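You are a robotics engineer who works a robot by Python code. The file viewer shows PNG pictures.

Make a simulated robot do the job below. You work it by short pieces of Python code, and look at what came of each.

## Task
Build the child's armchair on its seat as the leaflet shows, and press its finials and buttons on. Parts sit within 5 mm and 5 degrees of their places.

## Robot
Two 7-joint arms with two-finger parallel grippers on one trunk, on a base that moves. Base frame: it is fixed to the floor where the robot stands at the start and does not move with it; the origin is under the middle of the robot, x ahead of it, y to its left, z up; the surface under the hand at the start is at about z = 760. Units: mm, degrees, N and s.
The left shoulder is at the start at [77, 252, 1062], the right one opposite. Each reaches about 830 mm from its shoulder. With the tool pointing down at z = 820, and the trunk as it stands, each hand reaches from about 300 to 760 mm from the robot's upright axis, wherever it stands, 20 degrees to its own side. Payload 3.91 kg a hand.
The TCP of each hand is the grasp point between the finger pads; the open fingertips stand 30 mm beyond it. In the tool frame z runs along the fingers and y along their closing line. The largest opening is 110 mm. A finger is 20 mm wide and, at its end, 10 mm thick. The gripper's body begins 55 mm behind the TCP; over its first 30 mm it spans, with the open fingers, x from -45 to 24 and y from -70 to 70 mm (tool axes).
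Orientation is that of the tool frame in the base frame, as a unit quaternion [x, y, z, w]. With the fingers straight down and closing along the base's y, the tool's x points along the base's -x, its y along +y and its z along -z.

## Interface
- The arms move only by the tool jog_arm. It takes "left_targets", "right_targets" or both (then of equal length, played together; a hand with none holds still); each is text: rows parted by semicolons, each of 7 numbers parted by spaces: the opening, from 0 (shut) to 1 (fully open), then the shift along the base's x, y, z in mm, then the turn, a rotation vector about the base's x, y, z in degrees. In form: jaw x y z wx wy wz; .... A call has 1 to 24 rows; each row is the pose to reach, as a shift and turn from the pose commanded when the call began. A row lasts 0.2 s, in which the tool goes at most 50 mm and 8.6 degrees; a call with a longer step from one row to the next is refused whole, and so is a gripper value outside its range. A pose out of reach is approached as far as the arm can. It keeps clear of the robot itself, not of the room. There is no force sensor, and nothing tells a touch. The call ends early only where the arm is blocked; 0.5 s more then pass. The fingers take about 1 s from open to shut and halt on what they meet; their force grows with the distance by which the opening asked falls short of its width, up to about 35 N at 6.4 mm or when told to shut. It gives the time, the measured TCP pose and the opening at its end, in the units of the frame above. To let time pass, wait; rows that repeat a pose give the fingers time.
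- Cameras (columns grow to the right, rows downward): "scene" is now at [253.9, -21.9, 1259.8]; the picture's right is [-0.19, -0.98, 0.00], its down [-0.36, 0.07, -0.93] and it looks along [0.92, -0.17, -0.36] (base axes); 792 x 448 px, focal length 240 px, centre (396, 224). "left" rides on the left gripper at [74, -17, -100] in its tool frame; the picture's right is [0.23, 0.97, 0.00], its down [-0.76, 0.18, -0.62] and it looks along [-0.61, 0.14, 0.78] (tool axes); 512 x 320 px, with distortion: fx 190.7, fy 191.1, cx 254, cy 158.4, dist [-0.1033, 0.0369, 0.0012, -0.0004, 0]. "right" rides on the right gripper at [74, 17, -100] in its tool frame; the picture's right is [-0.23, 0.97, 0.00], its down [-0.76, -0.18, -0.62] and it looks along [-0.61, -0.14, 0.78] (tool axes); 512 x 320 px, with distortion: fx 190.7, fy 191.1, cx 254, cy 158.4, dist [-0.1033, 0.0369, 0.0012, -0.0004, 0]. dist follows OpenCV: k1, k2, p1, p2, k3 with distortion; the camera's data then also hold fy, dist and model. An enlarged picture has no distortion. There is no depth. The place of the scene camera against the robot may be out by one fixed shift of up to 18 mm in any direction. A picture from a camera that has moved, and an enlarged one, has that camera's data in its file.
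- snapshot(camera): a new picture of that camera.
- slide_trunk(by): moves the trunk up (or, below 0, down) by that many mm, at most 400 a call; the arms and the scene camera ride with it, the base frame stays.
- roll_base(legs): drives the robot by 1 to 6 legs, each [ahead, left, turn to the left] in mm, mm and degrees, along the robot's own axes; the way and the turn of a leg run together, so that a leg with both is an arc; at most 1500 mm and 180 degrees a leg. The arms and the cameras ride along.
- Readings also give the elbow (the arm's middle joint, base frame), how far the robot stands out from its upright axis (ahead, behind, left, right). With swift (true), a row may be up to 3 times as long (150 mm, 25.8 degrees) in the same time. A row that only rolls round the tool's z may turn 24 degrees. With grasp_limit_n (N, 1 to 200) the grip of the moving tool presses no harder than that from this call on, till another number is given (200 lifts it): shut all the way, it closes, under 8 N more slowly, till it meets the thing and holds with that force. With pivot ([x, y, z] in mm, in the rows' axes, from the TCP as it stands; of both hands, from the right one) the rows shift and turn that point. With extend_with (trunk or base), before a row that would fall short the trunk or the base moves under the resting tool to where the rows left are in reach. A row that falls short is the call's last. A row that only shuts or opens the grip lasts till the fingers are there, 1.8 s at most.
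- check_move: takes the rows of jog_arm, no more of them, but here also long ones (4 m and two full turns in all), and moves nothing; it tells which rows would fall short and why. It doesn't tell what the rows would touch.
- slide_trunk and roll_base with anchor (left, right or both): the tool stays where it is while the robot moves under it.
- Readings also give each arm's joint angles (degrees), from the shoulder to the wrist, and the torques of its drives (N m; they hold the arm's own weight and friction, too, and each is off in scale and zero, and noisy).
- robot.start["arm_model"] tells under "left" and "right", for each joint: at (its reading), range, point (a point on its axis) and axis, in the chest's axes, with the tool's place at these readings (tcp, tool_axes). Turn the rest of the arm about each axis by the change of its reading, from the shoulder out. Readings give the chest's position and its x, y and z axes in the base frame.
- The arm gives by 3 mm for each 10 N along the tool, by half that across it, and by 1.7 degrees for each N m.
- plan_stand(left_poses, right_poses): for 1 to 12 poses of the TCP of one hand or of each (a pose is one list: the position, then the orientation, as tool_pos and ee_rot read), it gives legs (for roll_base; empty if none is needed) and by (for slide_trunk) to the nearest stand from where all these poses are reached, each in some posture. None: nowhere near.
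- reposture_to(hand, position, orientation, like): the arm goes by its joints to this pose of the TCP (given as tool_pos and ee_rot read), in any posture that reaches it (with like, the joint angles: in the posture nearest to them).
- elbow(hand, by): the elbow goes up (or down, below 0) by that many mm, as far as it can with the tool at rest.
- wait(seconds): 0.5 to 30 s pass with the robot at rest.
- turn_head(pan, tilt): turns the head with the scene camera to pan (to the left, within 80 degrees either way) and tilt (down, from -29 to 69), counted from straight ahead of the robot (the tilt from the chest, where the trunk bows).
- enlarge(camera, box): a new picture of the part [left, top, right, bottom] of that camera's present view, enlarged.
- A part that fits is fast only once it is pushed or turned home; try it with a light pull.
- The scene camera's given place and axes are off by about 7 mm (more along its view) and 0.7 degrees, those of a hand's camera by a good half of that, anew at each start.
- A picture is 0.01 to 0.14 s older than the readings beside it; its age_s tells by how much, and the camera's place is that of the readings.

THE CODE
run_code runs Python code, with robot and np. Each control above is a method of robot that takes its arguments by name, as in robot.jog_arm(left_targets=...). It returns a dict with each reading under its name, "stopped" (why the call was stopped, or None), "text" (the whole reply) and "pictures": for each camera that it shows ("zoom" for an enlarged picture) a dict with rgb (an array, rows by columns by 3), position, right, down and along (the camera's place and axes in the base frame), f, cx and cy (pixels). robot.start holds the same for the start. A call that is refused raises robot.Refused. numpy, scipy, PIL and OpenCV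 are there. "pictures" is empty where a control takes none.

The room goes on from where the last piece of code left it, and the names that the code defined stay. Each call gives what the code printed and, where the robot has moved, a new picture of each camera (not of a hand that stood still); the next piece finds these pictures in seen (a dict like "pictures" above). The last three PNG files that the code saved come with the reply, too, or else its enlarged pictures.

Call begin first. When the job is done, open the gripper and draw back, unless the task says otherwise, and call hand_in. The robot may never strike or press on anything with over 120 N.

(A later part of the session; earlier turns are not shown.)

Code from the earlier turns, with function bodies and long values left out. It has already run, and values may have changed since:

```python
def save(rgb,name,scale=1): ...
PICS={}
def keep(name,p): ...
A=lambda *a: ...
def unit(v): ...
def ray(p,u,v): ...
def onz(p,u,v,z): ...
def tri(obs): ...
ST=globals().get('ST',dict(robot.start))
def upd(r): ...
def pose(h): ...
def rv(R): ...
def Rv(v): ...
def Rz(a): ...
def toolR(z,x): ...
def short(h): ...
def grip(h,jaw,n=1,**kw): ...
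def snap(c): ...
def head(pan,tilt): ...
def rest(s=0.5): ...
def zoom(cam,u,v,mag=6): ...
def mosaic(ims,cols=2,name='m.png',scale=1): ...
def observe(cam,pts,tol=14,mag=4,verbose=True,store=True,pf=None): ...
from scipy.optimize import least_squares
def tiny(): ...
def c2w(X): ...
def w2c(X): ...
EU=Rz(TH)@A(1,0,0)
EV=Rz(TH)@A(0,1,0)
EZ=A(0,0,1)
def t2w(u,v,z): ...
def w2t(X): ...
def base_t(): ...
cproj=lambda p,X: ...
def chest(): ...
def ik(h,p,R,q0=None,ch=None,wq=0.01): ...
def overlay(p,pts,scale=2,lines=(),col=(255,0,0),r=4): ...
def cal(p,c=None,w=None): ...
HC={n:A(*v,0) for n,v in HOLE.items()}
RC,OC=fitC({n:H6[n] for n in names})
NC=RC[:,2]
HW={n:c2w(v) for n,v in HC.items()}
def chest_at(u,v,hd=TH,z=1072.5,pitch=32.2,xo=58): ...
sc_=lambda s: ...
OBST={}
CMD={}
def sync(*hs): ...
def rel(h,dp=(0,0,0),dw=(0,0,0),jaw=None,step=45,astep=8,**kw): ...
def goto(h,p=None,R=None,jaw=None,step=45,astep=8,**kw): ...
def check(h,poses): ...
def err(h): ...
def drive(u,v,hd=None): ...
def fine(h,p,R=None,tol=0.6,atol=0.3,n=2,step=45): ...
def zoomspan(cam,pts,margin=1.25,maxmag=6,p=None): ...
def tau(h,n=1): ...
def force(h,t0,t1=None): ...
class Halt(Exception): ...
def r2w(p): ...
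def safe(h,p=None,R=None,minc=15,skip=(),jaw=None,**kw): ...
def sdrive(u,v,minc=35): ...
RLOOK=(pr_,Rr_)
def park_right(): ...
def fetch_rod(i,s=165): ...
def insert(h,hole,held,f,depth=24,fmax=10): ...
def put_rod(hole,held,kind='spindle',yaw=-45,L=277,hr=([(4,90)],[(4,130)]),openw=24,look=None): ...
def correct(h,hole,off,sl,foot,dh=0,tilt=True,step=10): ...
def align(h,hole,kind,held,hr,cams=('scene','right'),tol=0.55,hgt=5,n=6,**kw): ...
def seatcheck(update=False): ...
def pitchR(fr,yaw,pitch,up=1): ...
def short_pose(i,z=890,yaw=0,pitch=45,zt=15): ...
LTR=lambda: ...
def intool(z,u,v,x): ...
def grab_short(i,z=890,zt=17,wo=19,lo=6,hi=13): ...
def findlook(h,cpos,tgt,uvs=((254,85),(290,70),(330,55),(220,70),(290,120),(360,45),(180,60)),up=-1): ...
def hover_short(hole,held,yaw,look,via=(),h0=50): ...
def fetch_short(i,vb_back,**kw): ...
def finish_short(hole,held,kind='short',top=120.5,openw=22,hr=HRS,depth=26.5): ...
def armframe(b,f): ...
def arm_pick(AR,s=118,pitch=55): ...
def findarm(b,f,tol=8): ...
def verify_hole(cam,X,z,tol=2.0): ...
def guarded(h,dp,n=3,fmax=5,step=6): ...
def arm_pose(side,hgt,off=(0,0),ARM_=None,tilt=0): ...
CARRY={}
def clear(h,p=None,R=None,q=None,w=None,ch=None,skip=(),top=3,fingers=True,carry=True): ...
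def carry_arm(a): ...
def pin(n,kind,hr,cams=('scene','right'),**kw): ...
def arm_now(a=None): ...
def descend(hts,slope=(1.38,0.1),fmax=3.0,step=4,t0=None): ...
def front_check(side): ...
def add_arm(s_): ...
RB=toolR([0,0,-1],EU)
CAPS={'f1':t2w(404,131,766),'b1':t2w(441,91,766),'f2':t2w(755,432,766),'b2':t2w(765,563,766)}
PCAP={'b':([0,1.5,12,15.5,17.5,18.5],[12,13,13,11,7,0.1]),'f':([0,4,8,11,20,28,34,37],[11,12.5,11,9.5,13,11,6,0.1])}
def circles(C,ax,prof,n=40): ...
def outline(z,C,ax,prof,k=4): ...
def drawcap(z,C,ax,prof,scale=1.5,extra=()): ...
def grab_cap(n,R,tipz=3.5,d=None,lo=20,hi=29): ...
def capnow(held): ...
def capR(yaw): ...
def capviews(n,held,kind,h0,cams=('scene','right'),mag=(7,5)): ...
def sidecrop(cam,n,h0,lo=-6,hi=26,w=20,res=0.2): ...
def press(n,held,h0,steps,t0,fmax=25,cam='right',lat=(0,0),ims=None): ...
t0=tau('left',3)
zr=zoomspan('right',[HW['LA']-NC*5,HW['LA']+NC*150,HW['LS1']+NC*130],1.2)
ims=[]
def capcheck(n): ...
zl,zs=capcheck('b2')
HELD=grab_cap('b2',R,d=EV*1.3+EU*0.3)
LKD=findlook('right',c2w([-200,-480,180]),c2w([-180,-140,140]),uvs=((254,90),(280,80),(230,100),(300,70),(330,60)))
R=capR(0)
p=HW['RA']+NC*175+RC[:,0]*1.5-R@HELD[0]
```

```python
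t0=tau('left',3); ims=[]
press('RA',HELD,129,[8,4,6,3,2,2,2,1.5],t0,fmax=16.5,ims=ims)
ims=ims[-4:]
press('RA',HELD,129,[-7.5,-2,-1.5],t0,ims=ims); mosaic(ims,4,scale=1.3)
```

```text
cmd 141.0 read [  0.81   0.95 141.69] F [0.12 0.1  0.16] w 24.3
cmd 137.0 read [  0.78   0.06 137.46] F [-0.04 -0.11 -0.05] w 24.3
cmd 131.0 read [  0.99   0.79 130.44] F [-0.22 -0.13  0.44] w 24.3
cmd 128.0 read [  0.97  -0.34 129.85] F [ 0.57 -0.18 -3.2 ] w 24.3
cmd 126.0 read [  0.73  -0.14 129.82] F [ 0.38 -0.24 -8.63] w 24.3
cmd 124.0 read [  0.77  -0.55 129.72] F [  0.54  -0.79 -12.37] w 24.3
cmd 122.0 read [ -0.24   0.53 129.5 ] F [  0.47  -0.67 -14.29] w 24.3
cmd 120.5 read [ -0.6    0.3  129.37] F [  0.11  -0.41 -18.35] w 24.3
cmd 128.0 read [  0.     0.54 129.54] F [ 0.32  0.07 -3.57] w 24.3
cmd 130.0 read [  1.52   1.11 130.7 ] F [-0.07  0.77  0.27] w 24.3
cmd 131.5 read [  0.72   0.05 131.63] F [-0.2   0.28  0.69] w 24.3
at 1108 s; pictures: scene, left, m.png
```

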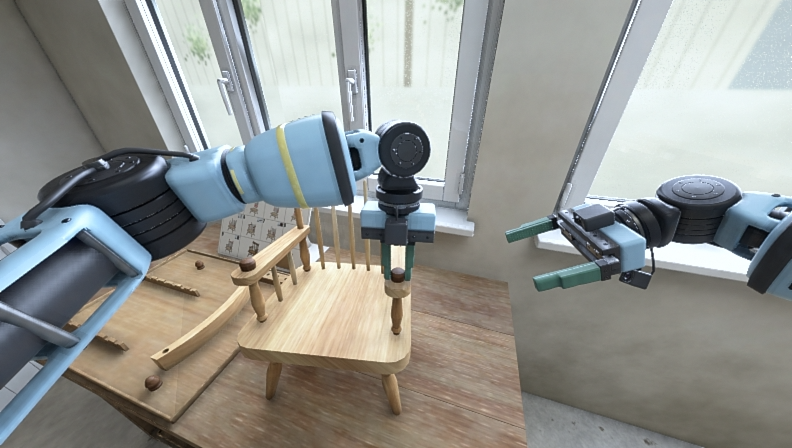

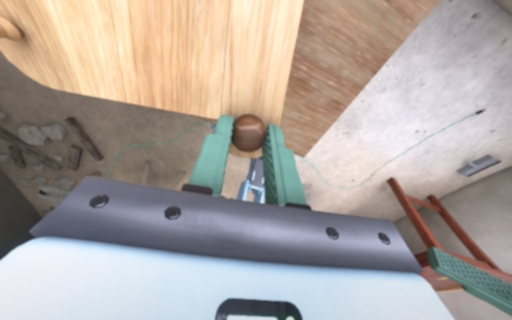

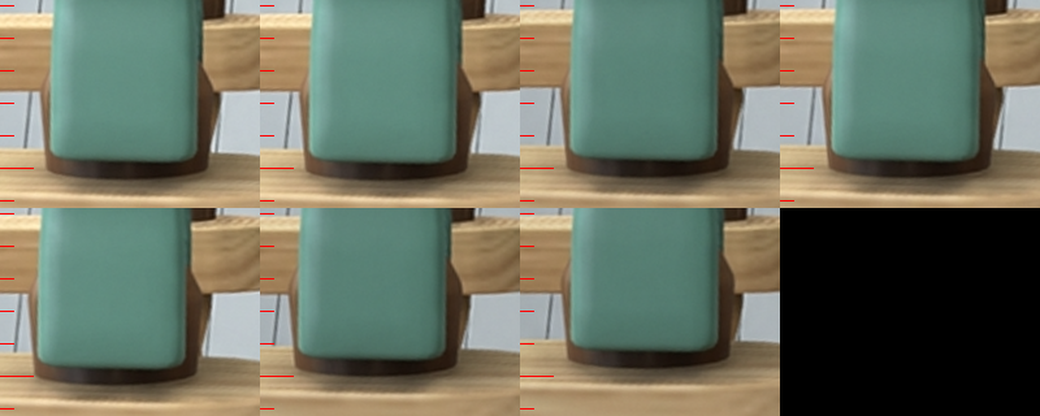

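```python
press('RA',HELD,129,[4,4,2.5],t0); press('RA',HELD,129,[-7],t0)
grip('left',44/110); rest(); CARRY.pop('left'); rel('left',NC*35,step=10); rest(); im=sidecrop('right','RA',129)
OBST['btnR']=(np.array([HW['RA']+NC*138]),13)
rel('left',NC*30,step=20); safe('left',r2w([400,300,1230]),RB)
LKE=findlook('right',c2w([-170,-480,300]),c2w([10,0,240]),uvs=((254,90),(280,80),(230,100),(300,70),(330,60)))
print(safe('right',*LKE)); head(20,15); rest()
BK=['LP','B1','B2','B3','B4','B5','RP']; TOPH={n:(301.5 if 'P' in n else 253) for n in BK}
tp_=[HW[n]+NC*TOPH[n] for n in BK]
zs=keep('tips_s',zoomspan('scene',tp_+[HW['B3']+NC*220],1.25)); zr=keep('tips_r',zoomspan('right',tp_+[HW['B3']+NC*220],1.25))
save(im,'c.png',1.3); save(overlay(cal(zs),tp_,1.6),'a.png'); save(overlay(cal(zr),tp_,2.4),'b.png')
```

```text
cmd 127.5 read [  1.46  -0.26 129.2 ] F [-1.01  1.03 -3.95] w 24.3
cmd 123.5 read [  1.31  -0.3  129.07] F [ -0.42   0.22 -12.52] w 24.3
cmd 121.0 read [  1.57   0.04 129.  ] F [  0.14   0.05 -15.63] w 24.3
cmd 128.0 read [  1.81   0.4  129.14] F [-0.46  1.46 -2.63] w 24.3
Traceback (most recent call last):
  File "code96", line 6, in <module>
    LKE=findlook('right',c2w([-170,-480,300]),c2w([10,0,240]),uvs=((254,90),(280,80),(230,100),(300,70),(330,60)))
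  File "code58", line 6, in findlook
    raise Halt('no look pose')
Halt: no look pose
at 1120 s; pictures: scene, left, 2104_zoom.png
```

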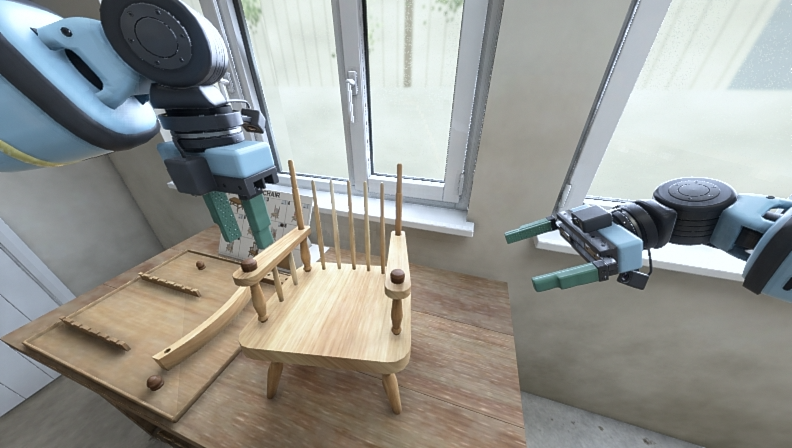

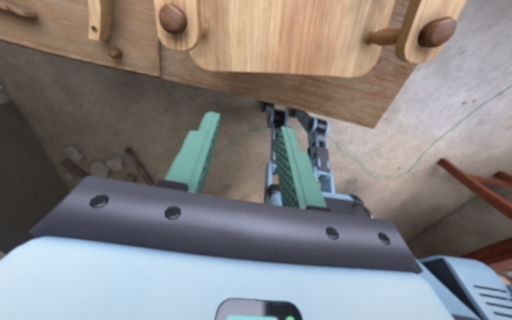

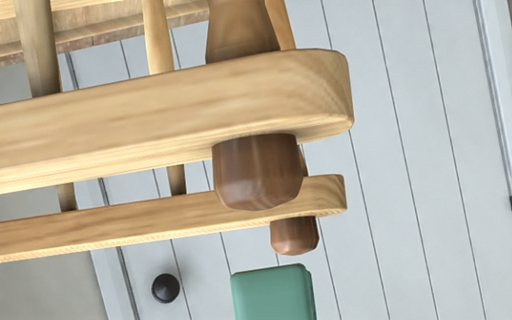

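```python
print(ST['chest position'],ST['chest axes'],ST['robot x, y, heading'],ST['trunk travel left (down, up)'])
CR=(t2w(710.6,152.6,816),t2w(461.1,147.65,816))  # left hole, right hole (as on the chair)
def crestframe(L,Rr):
    y=unit(A(L)-A(Rr)); x=np.cross(y,EZ); return (A(L)+A(Rr))/2,np.stack([x,y,EZ],1)
def crest_grasp(sign,pitch):
    """tool pose in the rail's frame (origin: top, midway between the holes); sign +1: wrist on the chair's left"""
    a=np.radians(pitch); z=A(0,-sign*np.cos(a),-np.sin(a)); R=toolR(z,[0,-sign*np.sin(a),np.cos(a)])
    return A(23,0,-16)-z*14,R
Oc,Fc=crestframe(*CR); print(Fc.T@EV)
for h,sign in (('left',1),('right',-1)):
  for pitch in (55,70):
    gp_,gR=crest_grasp(sign,pitch)
    for ub,vb,hd in ([(130,-300,-20),(110,-330,-45),(110,-200,-50)] if h=='left' else [(130,-150,-20),(110,-150,10),(110,-250,10)]):
        ch=chest_at(ub,vb,hd,1262,10,0)
        best=None
        for q7 in (-120,0,140):
            q0=[120,25,-85,70,90,-95,q7] if h=='left' else [20,140,50,60,130,-95,q7]
            qs=[]
            for hgt in (368,285):
                q0,e=ik(h,c2w([4,0,hgt])+RC@gp_,RC@gR,q0,ch); qs.append((q0.round(),round(e,1)))
            if best is None or qs[0][1]+qs[1][1]<best[0][1]+best[1][1]: best=qs
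        print(h,pitch,(ub,vb,hd),best[0][0],best[0][1],best[1][0],best[1][1])
```

```text
[-73.2, -545.8, 1216.8] [[0.9015, -0.3038, -0.3082], [0.3195, 0.9476, 0.0004], [0.292, -0.0988, 0.9513]] [-92.3, -537.9, -18.6] [-461.0, 53.0]
[-1.    0.02  0.  ]
left 55 (130, -300, -20) [117.  -0. -85.  11. 123. -93. 121.] 20.0 [110.  -4. -86.   3. 122. -93. 114.] 0.0
left 55 (110, -330, -45) [126.  52. -98.  60. 126. -86. 139.] 0.0 [ 119.   58. -100.   71.  125.  -76.  139.] 0.0
left 55 (110, -200, -50) [112.  45. -74.  62. 108. -88. 154.] 0.0 [104.  51. -76.  73. 107. -78. 156.] 0.0
left 70 (130, -300, -20) [119.  -4. -90.  11. 115. -98. 123.] 38.7 [112.  -4. -91.  11. 114. -95. 121.] 15.8
left 70 (110, -330, -45) [ 122.   43.  -89.   50.  111. -102.  140.] 0.0 [115.  50. -90.  64. 111. -92. 144.] 0.0
left 70 (110, -200, -50) [ 117.   35.  -79.   48.  103. -101.  151.] 0.0 [109.  42. -80.  63. 103. -92. 155.] 0.0
right 55 (130, -150, -20) [-64. 147.  90.  67. 131. -73. 121.] 121.6 [-66. 147.  82.  69. 134. -67. 116.] 104.6
right 55 (110, -150, 10) [-38. 138.  34.  48. 164. -91. 105.] 0.0 [-39. 132.  31.  62. 161. -79. 103.] 0.0
right 55 (110, -250, 10) [-48. 147.  49.  41. 158. -89. 113.] 0.0 [-49. 140.  47.  57. 156. -76. 112.] 0.0
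right 70 (130, -150, -20) [-62. 147.  90.  71. 120. -77. 124.] 140.5 [-66. 147.  86.  73. 119. -72. 122.] 121.4
right 70 (110, -150, 10) [-37. 146.  28.  45. 158. -95. 105.] 0.0 [-37. 141.  26.  61. 155. -81. 106.] 0.0
right 70 (110, -250, 10) [ -59.  147.   90.   41.  114. -104.  125.] 10.4 [-66. 142.  89.  52. 114. -96. 127.] 0.0
at 1120 s; pictures: none, as the robot has not moved
```

```python
safe('right',r2w([310,-490,1230]),RLOOK[1]); safe('left',r2w([420,280,1230]),RB)
sdrive(75,40); r=upd(robot.slide_trunk(by=-100)); sync(); head(5,50); rest()
def findcrest():
    g=observe('scene',{'L':CR[0],'R':CR[1]},pf=cproj,tol=40,store=False,mag=6,verbose=False)
    out=tuple(onz(cal(g[n]['z']),g[n]['u'],g[n]['v'],816) for n in 'LR'); print('crest',w2t(out[0]),w2t(out[1]),np.linalg.norm(out[0]-out[1])); return out
CR=findcrest(); Oc,Fc=crestframe(*CR)
gp_,gR=crest_grasp(1,62); gp_=A(23,0,-21)-gR[:,2]*14; p=Oc+Fc@gp_; R=Fc@gR; print(w2t(p),R[:,2],clear('left',p,R,ik('left',p,R,[110,26,-100,80,111,-95,52])[0],w=40,skip=['crest']))
safe('left',t2w(580,330,1020),RB); safe('left',t2w(580,260,1000),Rz(90)@RB); safe('left',t2w(590,170,990),Rz(178)@RB)
print(safe('left',p+A(0,0,110),R,jaw=42/110)); print(safe('left',p+A(0,0,42),R,step=25,skip=['crest'])); print(fine('left',p+A(0,0,42),R,tol=1.2,n=1)); print(short('left'))
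pl=snap('left'); z=cal(zoom('left',256,80,1.6))
arc=lambda o:[Oc+Fc@A(23.05*(1-(y/125)**2)+o,y,0) for y in np.arange(-140,141,5)]
save(overlay(z,list(CR),2,[arc(-11.7),arc(11.7)]),'a.png')
```

```text
base (array([74.32, 31.12]), -18.4) None head pan, tilt: [15.0, 30.0]
crest [710.78 152.36 816.  ] [461.14 147.47 816.  ] 249.69125241540482
[592.98 127.05 807.36] [-0.44  0.15 -0.88] [(20, 'finger', 'table'), (133, 'body', 'seat'), (151, 'finger', 'cap_f1')]
(73, 'finger', 'crest')
(59, 'finger', 'table')
(array([ 0.93, -0.37, -0.34]), array([-0.23, -0.15, -0.01]))
left p=[599.3 -86.2 849.7] z=[-0.45  0.16 -0.88] x=[-0.83  0.29  0.47] w=42.4 q=[116.0, 12.5, -101.3, 64.1, 113.9, -96.0, 50.0] elbow=[556.6, 157.2, 1081.2]
at 1144 s; pictures: scene, right, left, a.png
```

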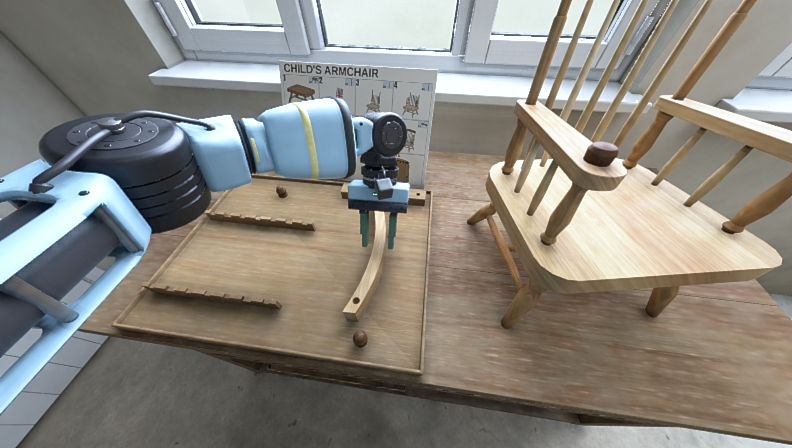

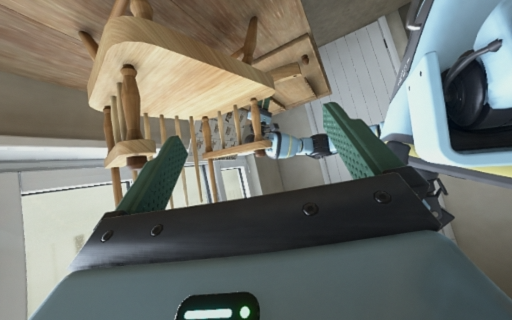

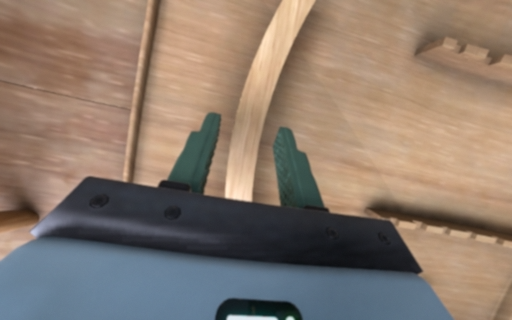

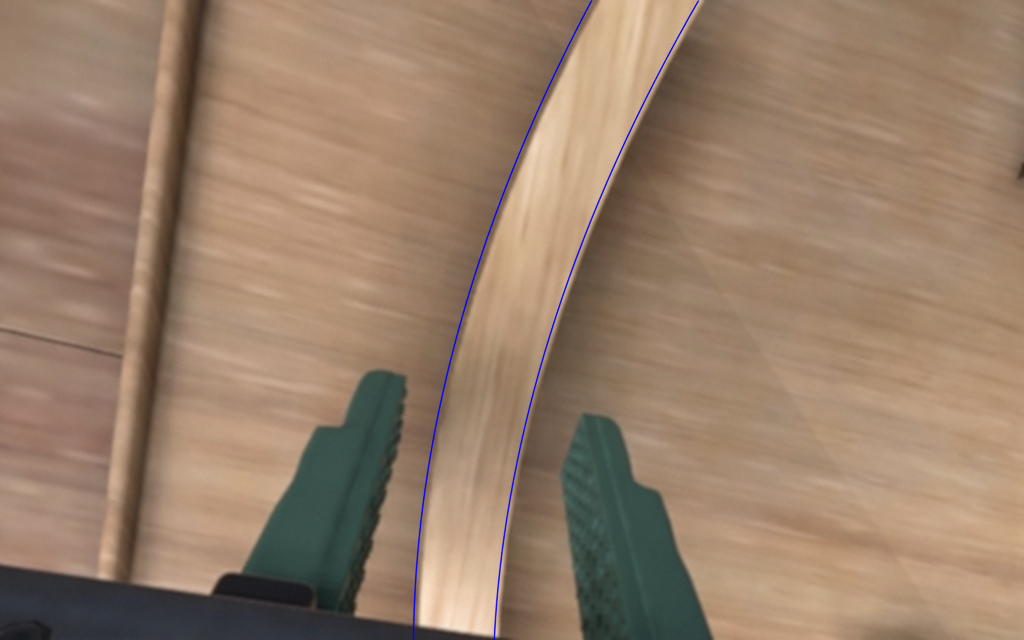

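```python
guarded('left',p+EV*0.8-pose('left')[0],4,step=8); grip('left',0); rest(); gp=pose('left'); print(short('left'),gp[0]-p)
CRS=(gp[1].T@(Oc-gp[0]),gp[1].T@Fc); print(CRS)
def crest_now(): p,R=pose('left'); return p+R@CRS[0],R@CRS[1]
CRP=np.array([A(23.05*(1-(y/125)**2),y,z) for y in np.arange(-140,141,10) for z in (-11,-25,-39)])
OBST.pop('crest'); CARRY['left']=(CRS[0]+CRP@CRS[1].T,12)
za=zoom('left',256,80,1.6)
t0=tau('left',2); rel('left',[0,0,20],step=7); rel('left',[0,0,90],step=25); rest(); print(force('left',t0),ST['left_width'])
zb=zoom('left',256,80,1.6); mosaic([za,zb],2,'a.png')
O,F=crest_now(); hl=[O+F[:,1]*125,O-F[:,1]*125]
z=cal(zoomspan('scene',hl+[hl[1]-EZ*50],1.5)); save(overlay(z,hl,1.3),'b.png')
```

```text
left p=[600.7 -85.2 807.3] z=[-0.44  0.16 -0.88] x=[-0.83  0.29  0.47] w=23.6 q=[112.5, 11.0, -103.5, 60.7, 112.4, -92.8, 47.2] elbow=[552.7, 150.8, 1061.1] [ 0.47  1.37 -0.06]
(array([ 9.89, 21.55, -4.56]), array([[-0.  , -0.88,  0.47],
       [-1.  ,  0.  ,  0.  ],
       [-0.  , -0.47, -0.88]]))
[ 1.07 -1.13  2.07] 23.6
at 1151 s; pictures: scene, left, a.png, b.png
```

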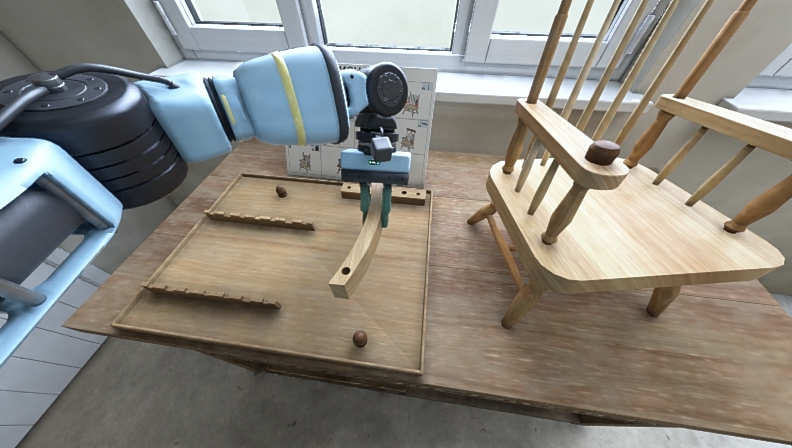

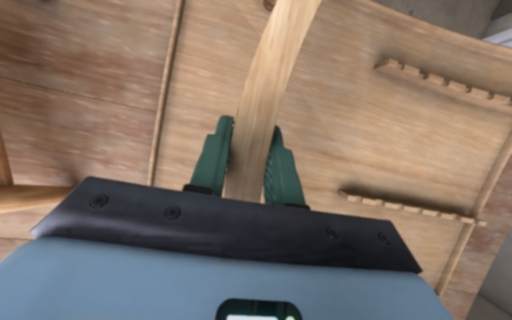

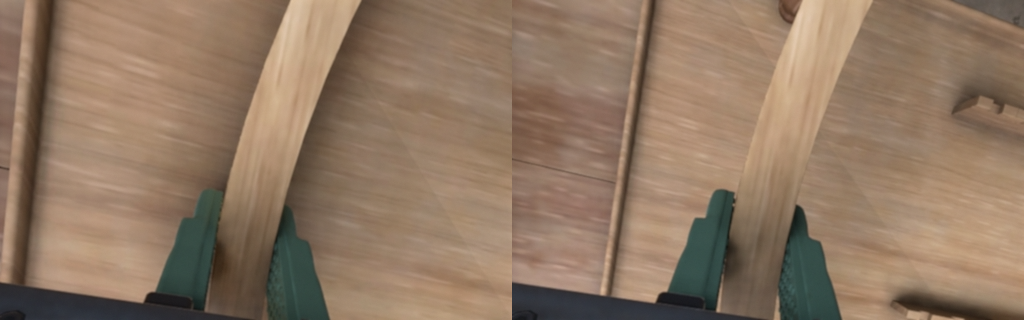

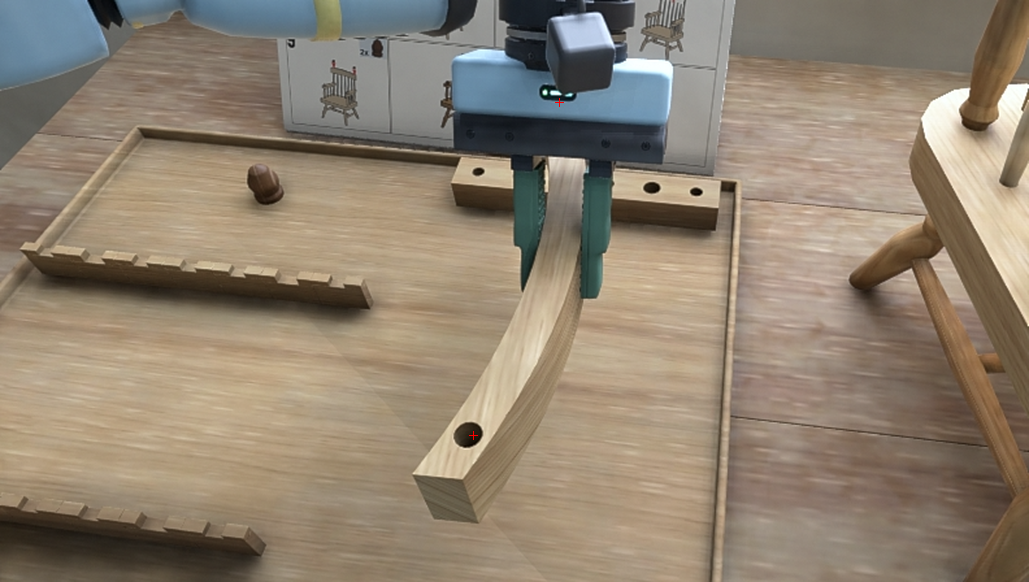

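```python
def crest_pose(hgt,off=(0,0),F=None):
    F=RC if F is None else F; R=F@CRS[1].T; return c2w([off[0],off[1],hgt+50])-R@CRS[0],R
R0=CMD['left'][1]
print(safe('left',t2w(560,260,1030),Rz(45)@R0)); print(safe('left',t2w(520,280,1120),Rz(90)@R0)); print(short('left'))
r=upd(robot.slide_trunk(by=145)); sync(); print(ST['chest position'],ST['trunk travel left (down, up)'],short('left'))
print(safe('left',r2w([420,200,1280]))); print(short('left'),short('right'))
sdrive(105,-330)
def turnclear(dh):
    cp,cR=chest(); b=A(*ST['robot x, y, heading'][:2],0); worst=(999,)
    for a in np.linspace(0,dh,6):
        for h in ('left','right'): worst=min(worst,clear(h,ch=(b+Rz(a)@(cp-b),Rz(a)@cR),top=1)[0]+(h,))
    return worst
dh=-44-ST['robot x, y, heading'][2]; w=turnclear(dh); print(w)
assert w[0]>40
drive(*base_t()[0],-44); print(head(30,20)); rest()
p,R=crest_pose(318,(5,0)); print(check('left',[(p,R),(p-NC*88,R)])); q,e=ik('left',p,R); print(q.round(),e,clear('left',p,R,q))
tiny()
```

```text
(114, 'held', 'cap_f1')
(220, 'held', 'cap_f1')
left p=[ 585.6   83.5 1121.3] z=[-0.16 -0.45 -0.88] x=[-0.29 -0.83  0.48] w=23.6 q=[144.5, 60.8, -92.6, 107.4, 127.2, -83.6, 139.6] elbow=[476.8, 429.5, 1198.1]
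[64.3, 10.0, 1262.1] [-514.0, 0.0] left p=[ 586.2   83.4 1253.1] z=[-0.16 -0.45 -0.88] x=[-0.29 -0.83  0.47] w=23.6 q=[97.3, 50.0, -62.6, 93.0, 112.3, -97.1, 139.1] elbow=[459.8, 392.9, 1275.3]
(262, 'held', 'armL')
left p=[ 541.2   60.  1280.4] z=[-0.16 -0.44 -0.88] x=[-0.29 -0.83  0.47] w=23.6 q=[100.1, 48.4, -61.2, 99.4, 114.9, -97.0, 148.7] elbow=[463.9, 384.5, 1289.8] right p=[ 222.2 -556.1 1265.8] z=[ 0.45  0.58 -0.68] x=[-0.46 -0.5  -0.74] w=110.1 q=[25.6, 68.9, 30.3, 96.3, 118.8, -114.0, -40.8] elbow=[-41.4, -554.8, 1169.8]
base (array([ 100.42, -301.17]), -18.5) stopped in leg 1: the robot was blocked (the scanner: something stands in the base's way); the commanded pose is now the measured one stopped in leg 1: the robot was blocked (the scanner: something stands in the base's way); the commanded pose is now the measured one
(122, 'body', 'in_LP', 'left')
base (array([ 102.85, -303.68]), -44.2) None head pan, tilt: [5.0, 49.9]
[29.9, 20.0]
every row is in reach
[ 110.   36.  -70.   41.  101. -100.  138.] 0.006511426310775164 [(7, 'held', 'in_LP'), (7, 'held', 'in_RP'), (58, 'held', 'in_B1')]
at 1170 s; pictures: scene, right, left, t.png
```

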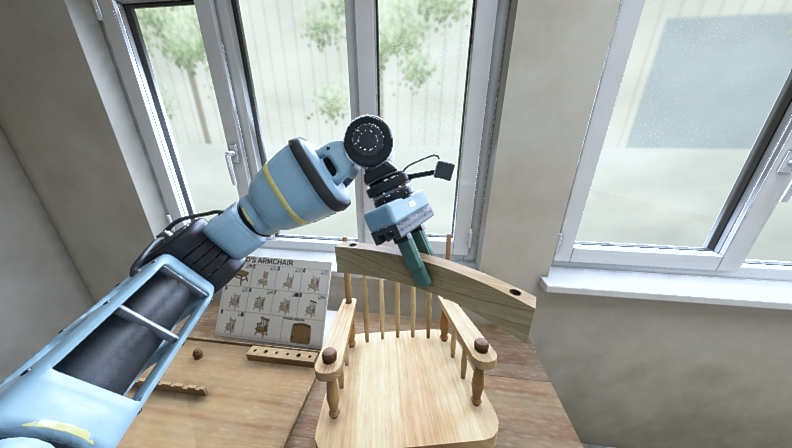

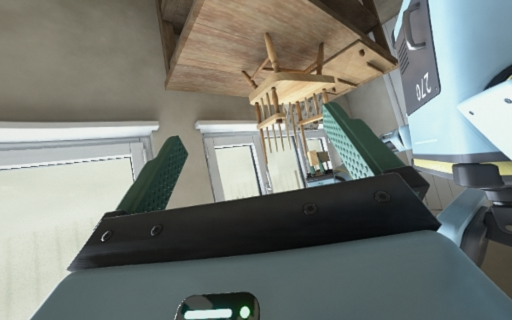

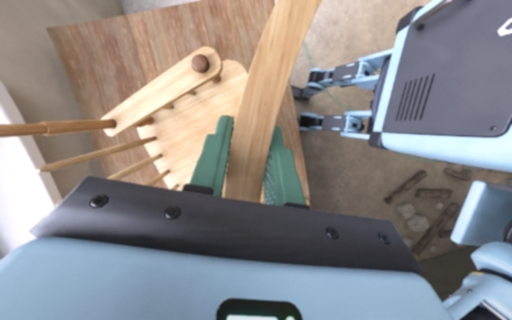

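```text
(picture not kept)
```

```python
p,R=crest_pose(330,(-55,0)); print(safe('left',p-RC[:,0]*70,R,step=30)); print(safe('left',p,R,step=25))
for cp_ in ([-270,-330,190],[-300,-300,190],[-330,-280,190]):
    try: LKE=findlook('right',c2w(cp_),c2w([5,0,270]),uvs=((254,100),(280,90),(230,100),(300,80),(330,70))); break
    except Halt as e: print(e)
print(safe('right',*LKE)); rest()
BK=['LP','B1','B2','B3','B4','B5','RP']; TOPH={n:(301.5 if 'P' in n else 253) for n in BK}
tp_=[HW[n]+NC*TOPH[n] for n in BK]
def crest_holes():
    O,F=crest_now(); return [O+F@(HC[n]-A(0,0,50)) for n in BK],[O+F@HC[n] for n in ('LP','RP')]
un,tops=crest_holes()
zs=keep('tips_s',zoomspan('scene',tp_+tops+[HW['B3']+NC*220],1.25)); zr=keep('tips_r',zoomspan('right',tp_+un+[HW['B3']+NC*220],1.25))
save(overlay(cal(zs),tp_+tops,1.8),'a.png'); save(overlay(cal(zr),tp_+un,2.6),'b.png')
```

```text
(107, 'body', 'in_LP')
(47, 'held', 'in_LP')
look (254, 100) [ 614.97 -514.98 1200.24] [ 68.  12. -35.  71. 102. -70. -52.]
(97, 'finger', 'btnR')
at 1178 s; pictures: scene, right, left, a.png, b.png
```

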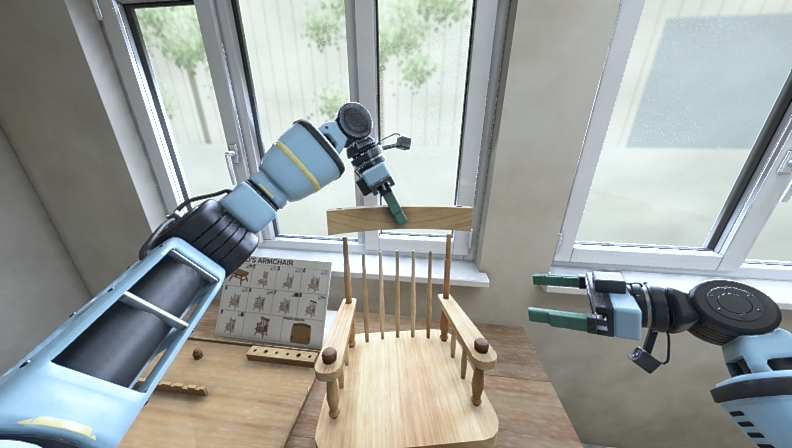

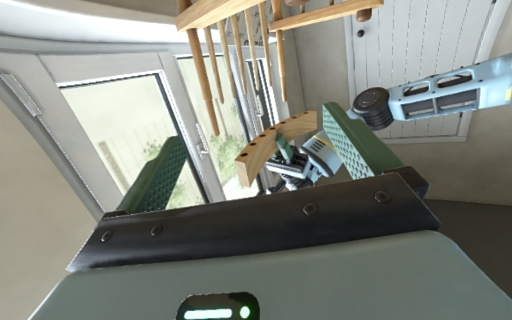

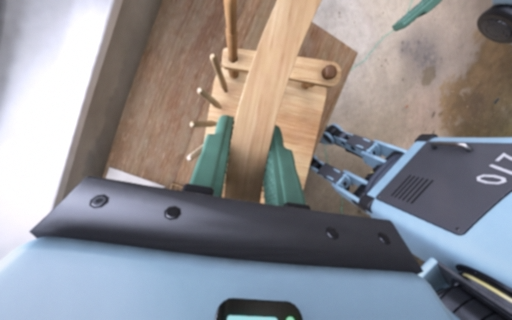

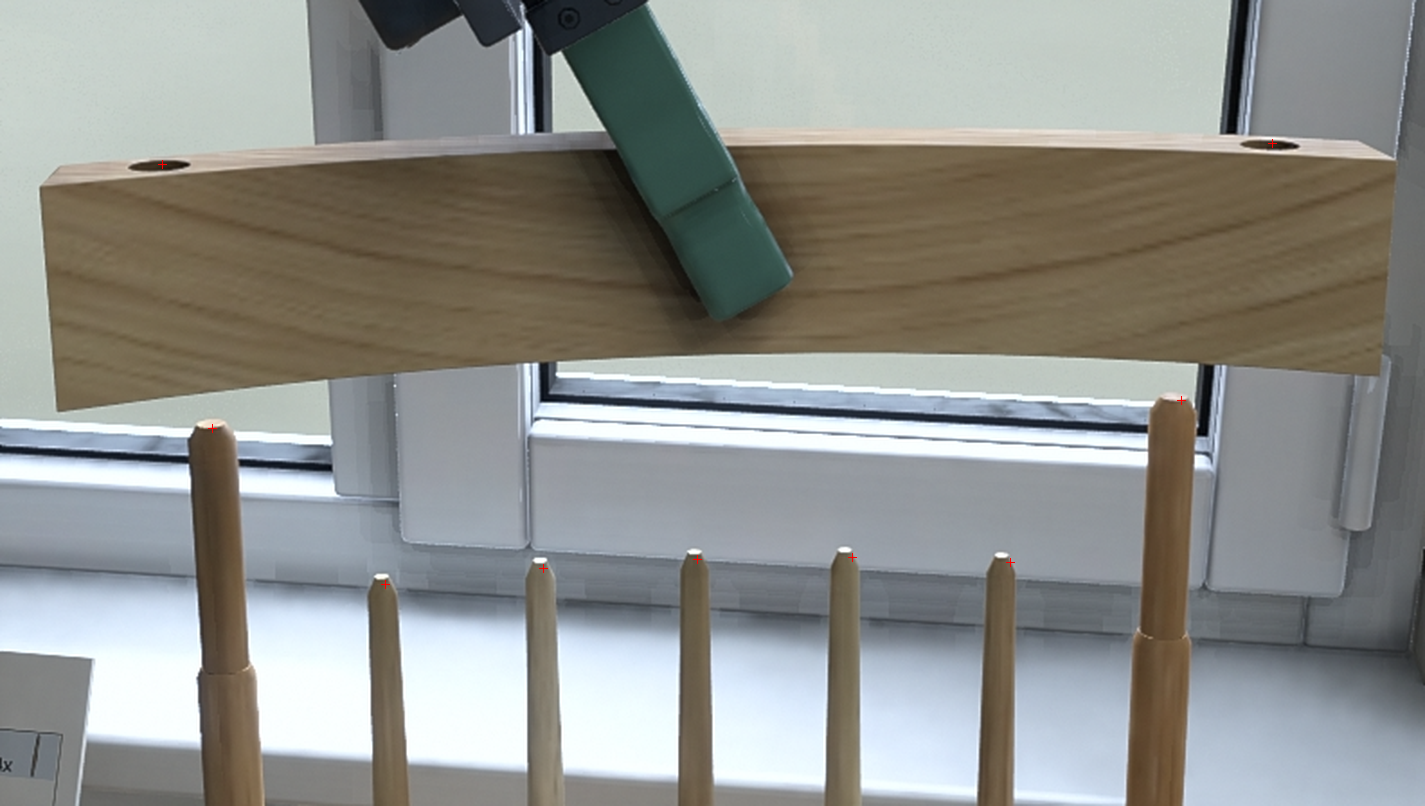

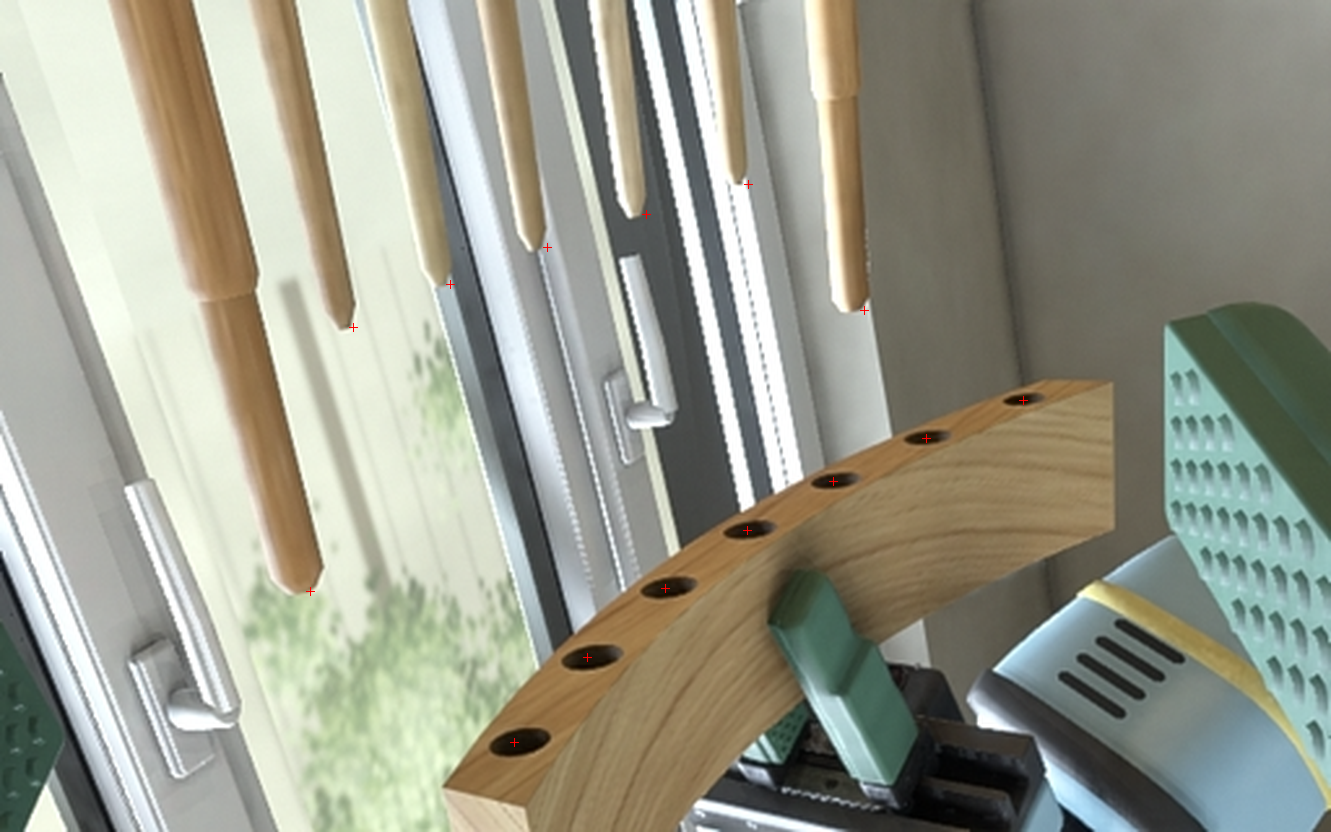

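```python
cs,cr_=cal(PICS['tips_s']),cal(PICS['tips_r']); fa,fb=sc_(1.8),sc_(2.6)
ts=dict(zip(BK,[(209,423),(381.5,577),(540.5,561),(694,552),(844,551),(1001,555),(1172,398)]))
tr=dict(zip(BK[::-1],[(298,591),(344,328),(441,285),(536,249),(635,216),(738,183),(851,310)]))
hr_=dict(zip(BK[::-1],[(520,742),(592,657),(669,587.5),(749.5,529),(836,480.5),(927.5,438),(1024,399.5)]))
TIPS={}
for n in BK:
    X,e=tri([(cs,*fa(*ts[n])),(cr_,*fb(*tr[n]))]); TIPS[n]=w2c(X); print(n,w2c(X)-HC[n],e)
def fitcrest(obs):
    O,F=crest_now()
    def f(x):
        Fx=F@Rv(x[3:6]); out=[]
        for z,P,uv in obs:
            X=O+F@x[:3]+Fx@P; o,d=ray(z,*uv); v=X-o; out+=list((v-d*(v@d))/0.2)
        return np.r_[out,x[:3]/3,x[3:6]/1.0]
    s=least_squares(f,np.zeros(6)); print('fit',s.x,'rms',s.fun[:-6].std()*0.2); return O+F@s.x[:3],F@Rv(s.x[3:6])
obs=[(cr_,HC[n]-A(0,0,50),fb(*hr_[n])) for n in BK]+[(cs,HC['LP'],fa(160,165)),(cs,HC['RP'],fa(1270,145))]
O,F=fitcrest(obs); print(w2c(O),rv(RC.T@F))
tp,tR=pose('left'); CRS0=CRS; CRS=(tR.T@(O-tp),tR.T@F)
```

```text
LP [  5.62   1.28 301.44] [0.23, 0.23]
B1 [  4.51   1.24 253.02] [0.23, 0.23]
B2 [  4.46   0.6  253.36] [0.11, 0.11]
B3 [  4.6    0.51 253.37] [0.1, 0.1]
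B4 [  4.59   1.33 253.24] [0.2, 0.2]
B5 [  4.6    1.34 253.42] [0.11, 0.11]
RP [  4.52   0.59 301.38] [0.83, 0.83]
fit [-0.62  0.58  0.02  0.03  0.13 -0.26] rms 0.12118169213811254
[-55.88   0.34 379.78] [ 0.07 -0.1  -0.31]
at 1178 s; pictures: none, as the robot has not moved
```

```python
FT=RC@Rz(-0.25)@Rv([0,0.5,0])
def crest_goto(hgt,off,F,step=10):
    O,Fn=crest_now(); p0,R0=pose('left'); Ot=c2w([off[0],off[1],hgt])+F[:,2]*50
    Rt=F@CRS[1].T; pt=Ot-Rt@CRS[0]; return rel('left',pt-p0,rv(Rt@R0.T),step=step)
crest_goto(325,(5.0,1.0),FT,15); rest(); crest_goto(310,(5.0,1.0),FT,6); rest()
un,tops=crest_holes(); O,F=crest_now(); print(w2c(O-F[:,2]*50),rv(RC.T@F),short('left'))
zs=cal(zoomspan('scene',tp_+tops+[HW['B3']+NC*240],1.2)); zr=cal(zoomspan('right',tp_+un+[HW['B3']+NC*240],1.2))
tw=[c2w(TIPS[n]) for n in BK]
save(overlay(zs,tw+tops,1.8),'a.png'); save(overlay(zr,tw+un,2.6),'b.png')
```

```text
[  5.63   1.31 310.84] [-0.09  0.62 -0.42] left p=[ 666.6 -478.3 1285.6] z=[-0.18 -0.45 -0.88] x=[-0.09 -0.88  0.47] w=23.6 q=[107.1, 36.1, -65.4, 41.7, 97.9, -101.6, 138.3] elbow=[489.6, -206.9, 1324.3]
at 1181 s; pictures: scene, left, a.png, b.png
```

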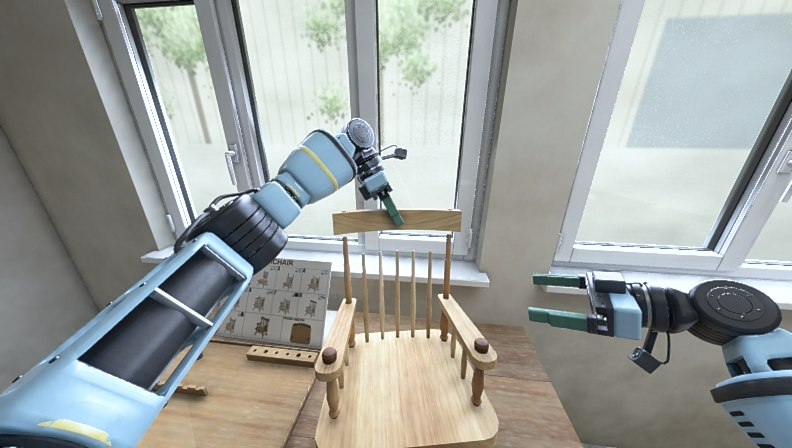

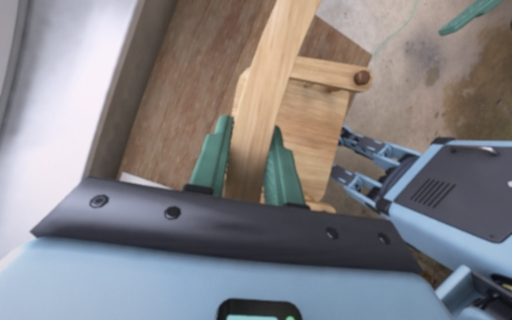

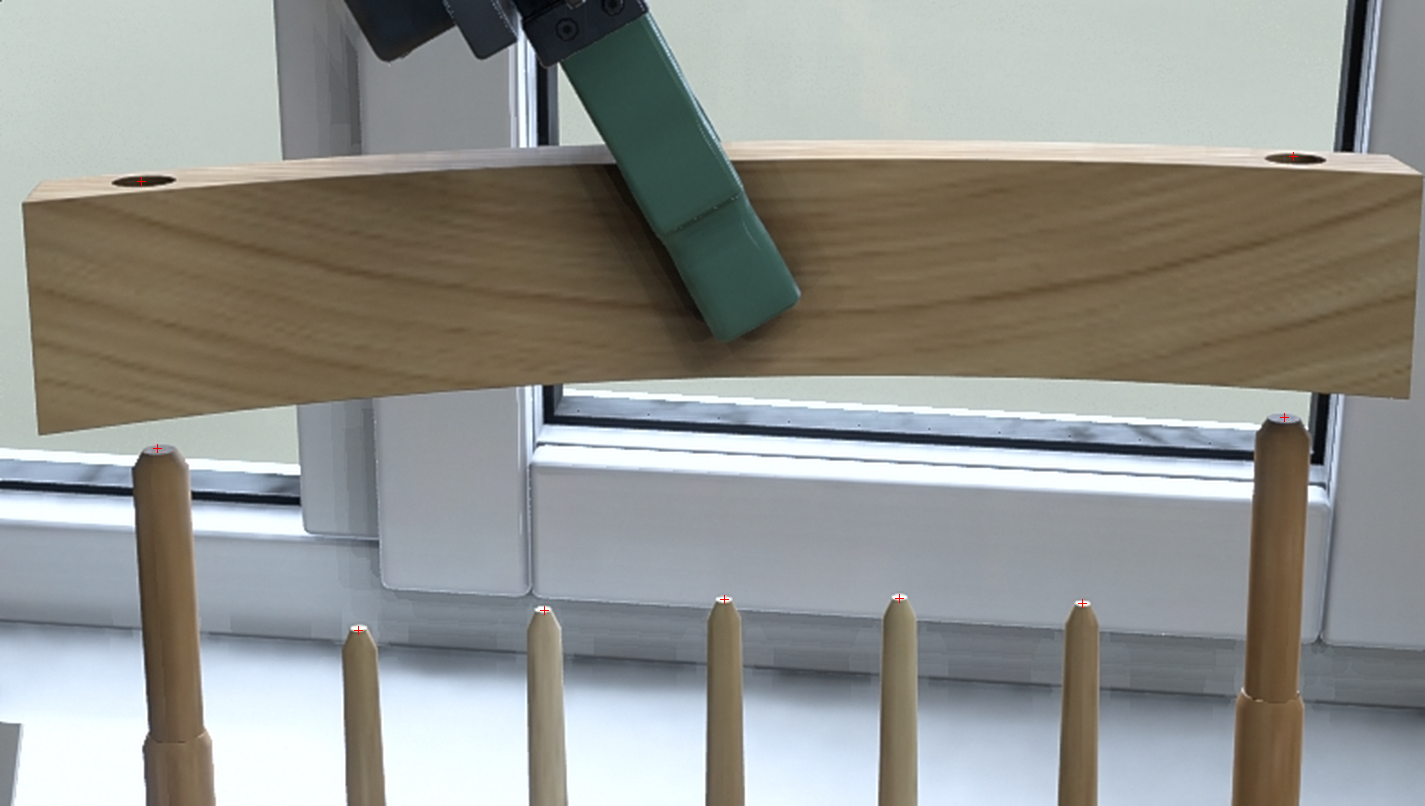

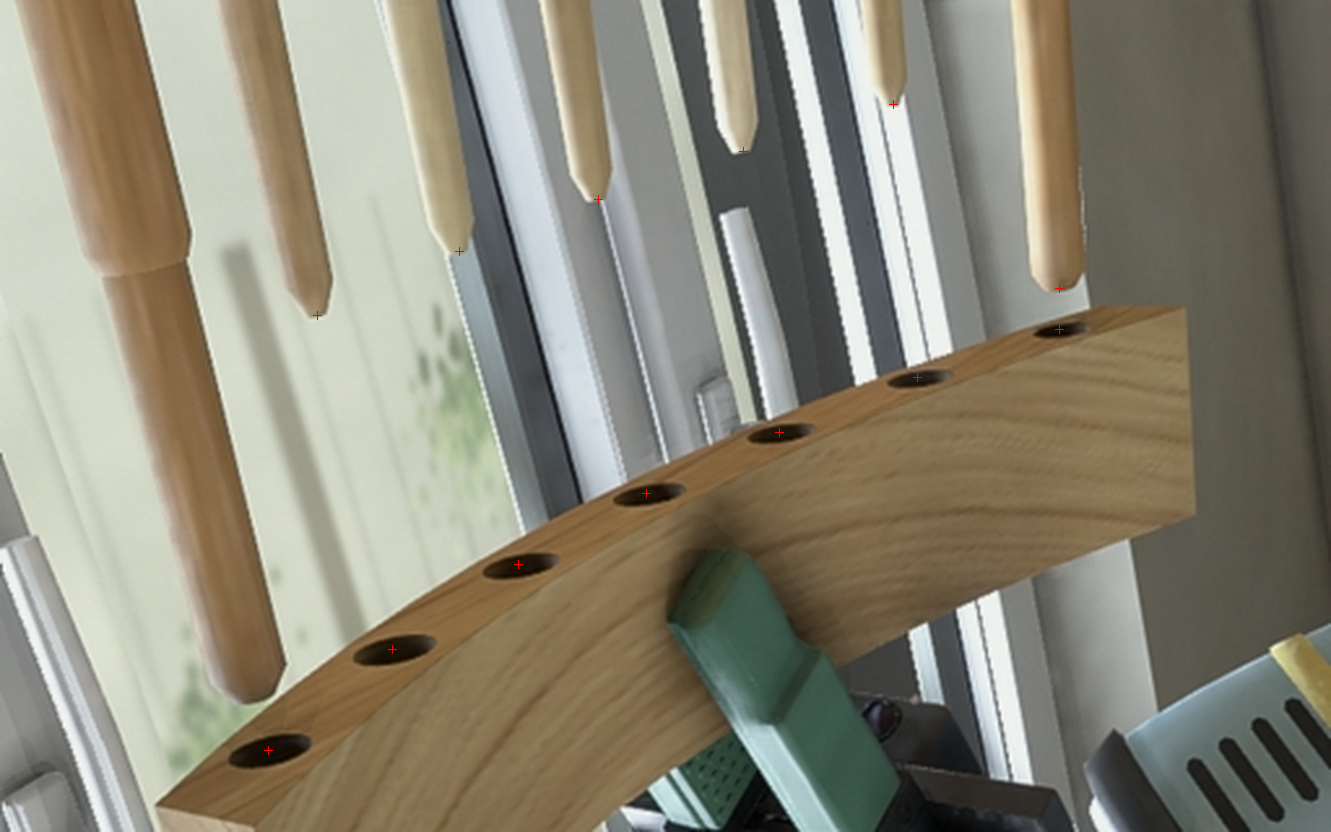

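```python
def crest_down(hts,slope=(0.7,0.15),fmax=3.5,step=3,t0=None):
    t0=tau('left',2) if t0 is None else t0
    O,F=crest_now(); cur=w2c(O-F[:,2]*50)[2]
    for h in hts:
        dz=h-cur; cur=h
        rel('left',RC@A(np.radians(slope[0])*dz,np.radians(slope[1])*dz,dz),step=step); rest(); Fo=force('left',t0)@RC; O,F=crest_now()
        print(h,'read',w2c(O-F[:,2]*50),rv(RC.T@F),'F',Fo)
        if Fo[2]<-fmax or np.hypot(*Fo[:2])>fmax+1: return False,t0
    return True,t0
ok,t0=crest_down([301,297,292,282,270,258])
def crestviews():
    un,tops=crest_holes()
    zs=cal(zoomspan('scene',tp_+tops+[HW['B3']+NC*215],1.2)); zr=cal(zoomspan('right',tp_+un+[HW['B3']+NC*215,HW['LP']+NC*215],1.2))
    save(overlay(zs,tops,1.5),'a.png'); save(overlay(zr,un,2.3)[::-1,::-1].copy(),'b.png')
crestviews()
```

```text
301 read [  4.78   1.03 301.36] [ 0.01  0.56 -0.31] F [0.02 0.19 0.38]
297 read [  4.85   2.49 297.45] [ 0.01  0.56 -0.31] F [ 0.37  0.22 -0.  ]
292 read [  5.31   1.38 292.87] [ 0.01  0.56 -0.31] F [0.12 0.27 0.41]
282 read [  4.95   1.96 282.78] [ 0.01  0.56 -0.31] F [0.43 0.9  0.96]
270 read [  4.57   2.39 270.27] [ 0.01  0.56 -0.31] F [0.47 0.81 0.63]
258 read [  3.8   -0.27 258.33] [ 0.01  0.56 -0.31] F [0.46 1.3  1.11]
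at 1192 s; pictures: scene, left, a.png, b.png
```

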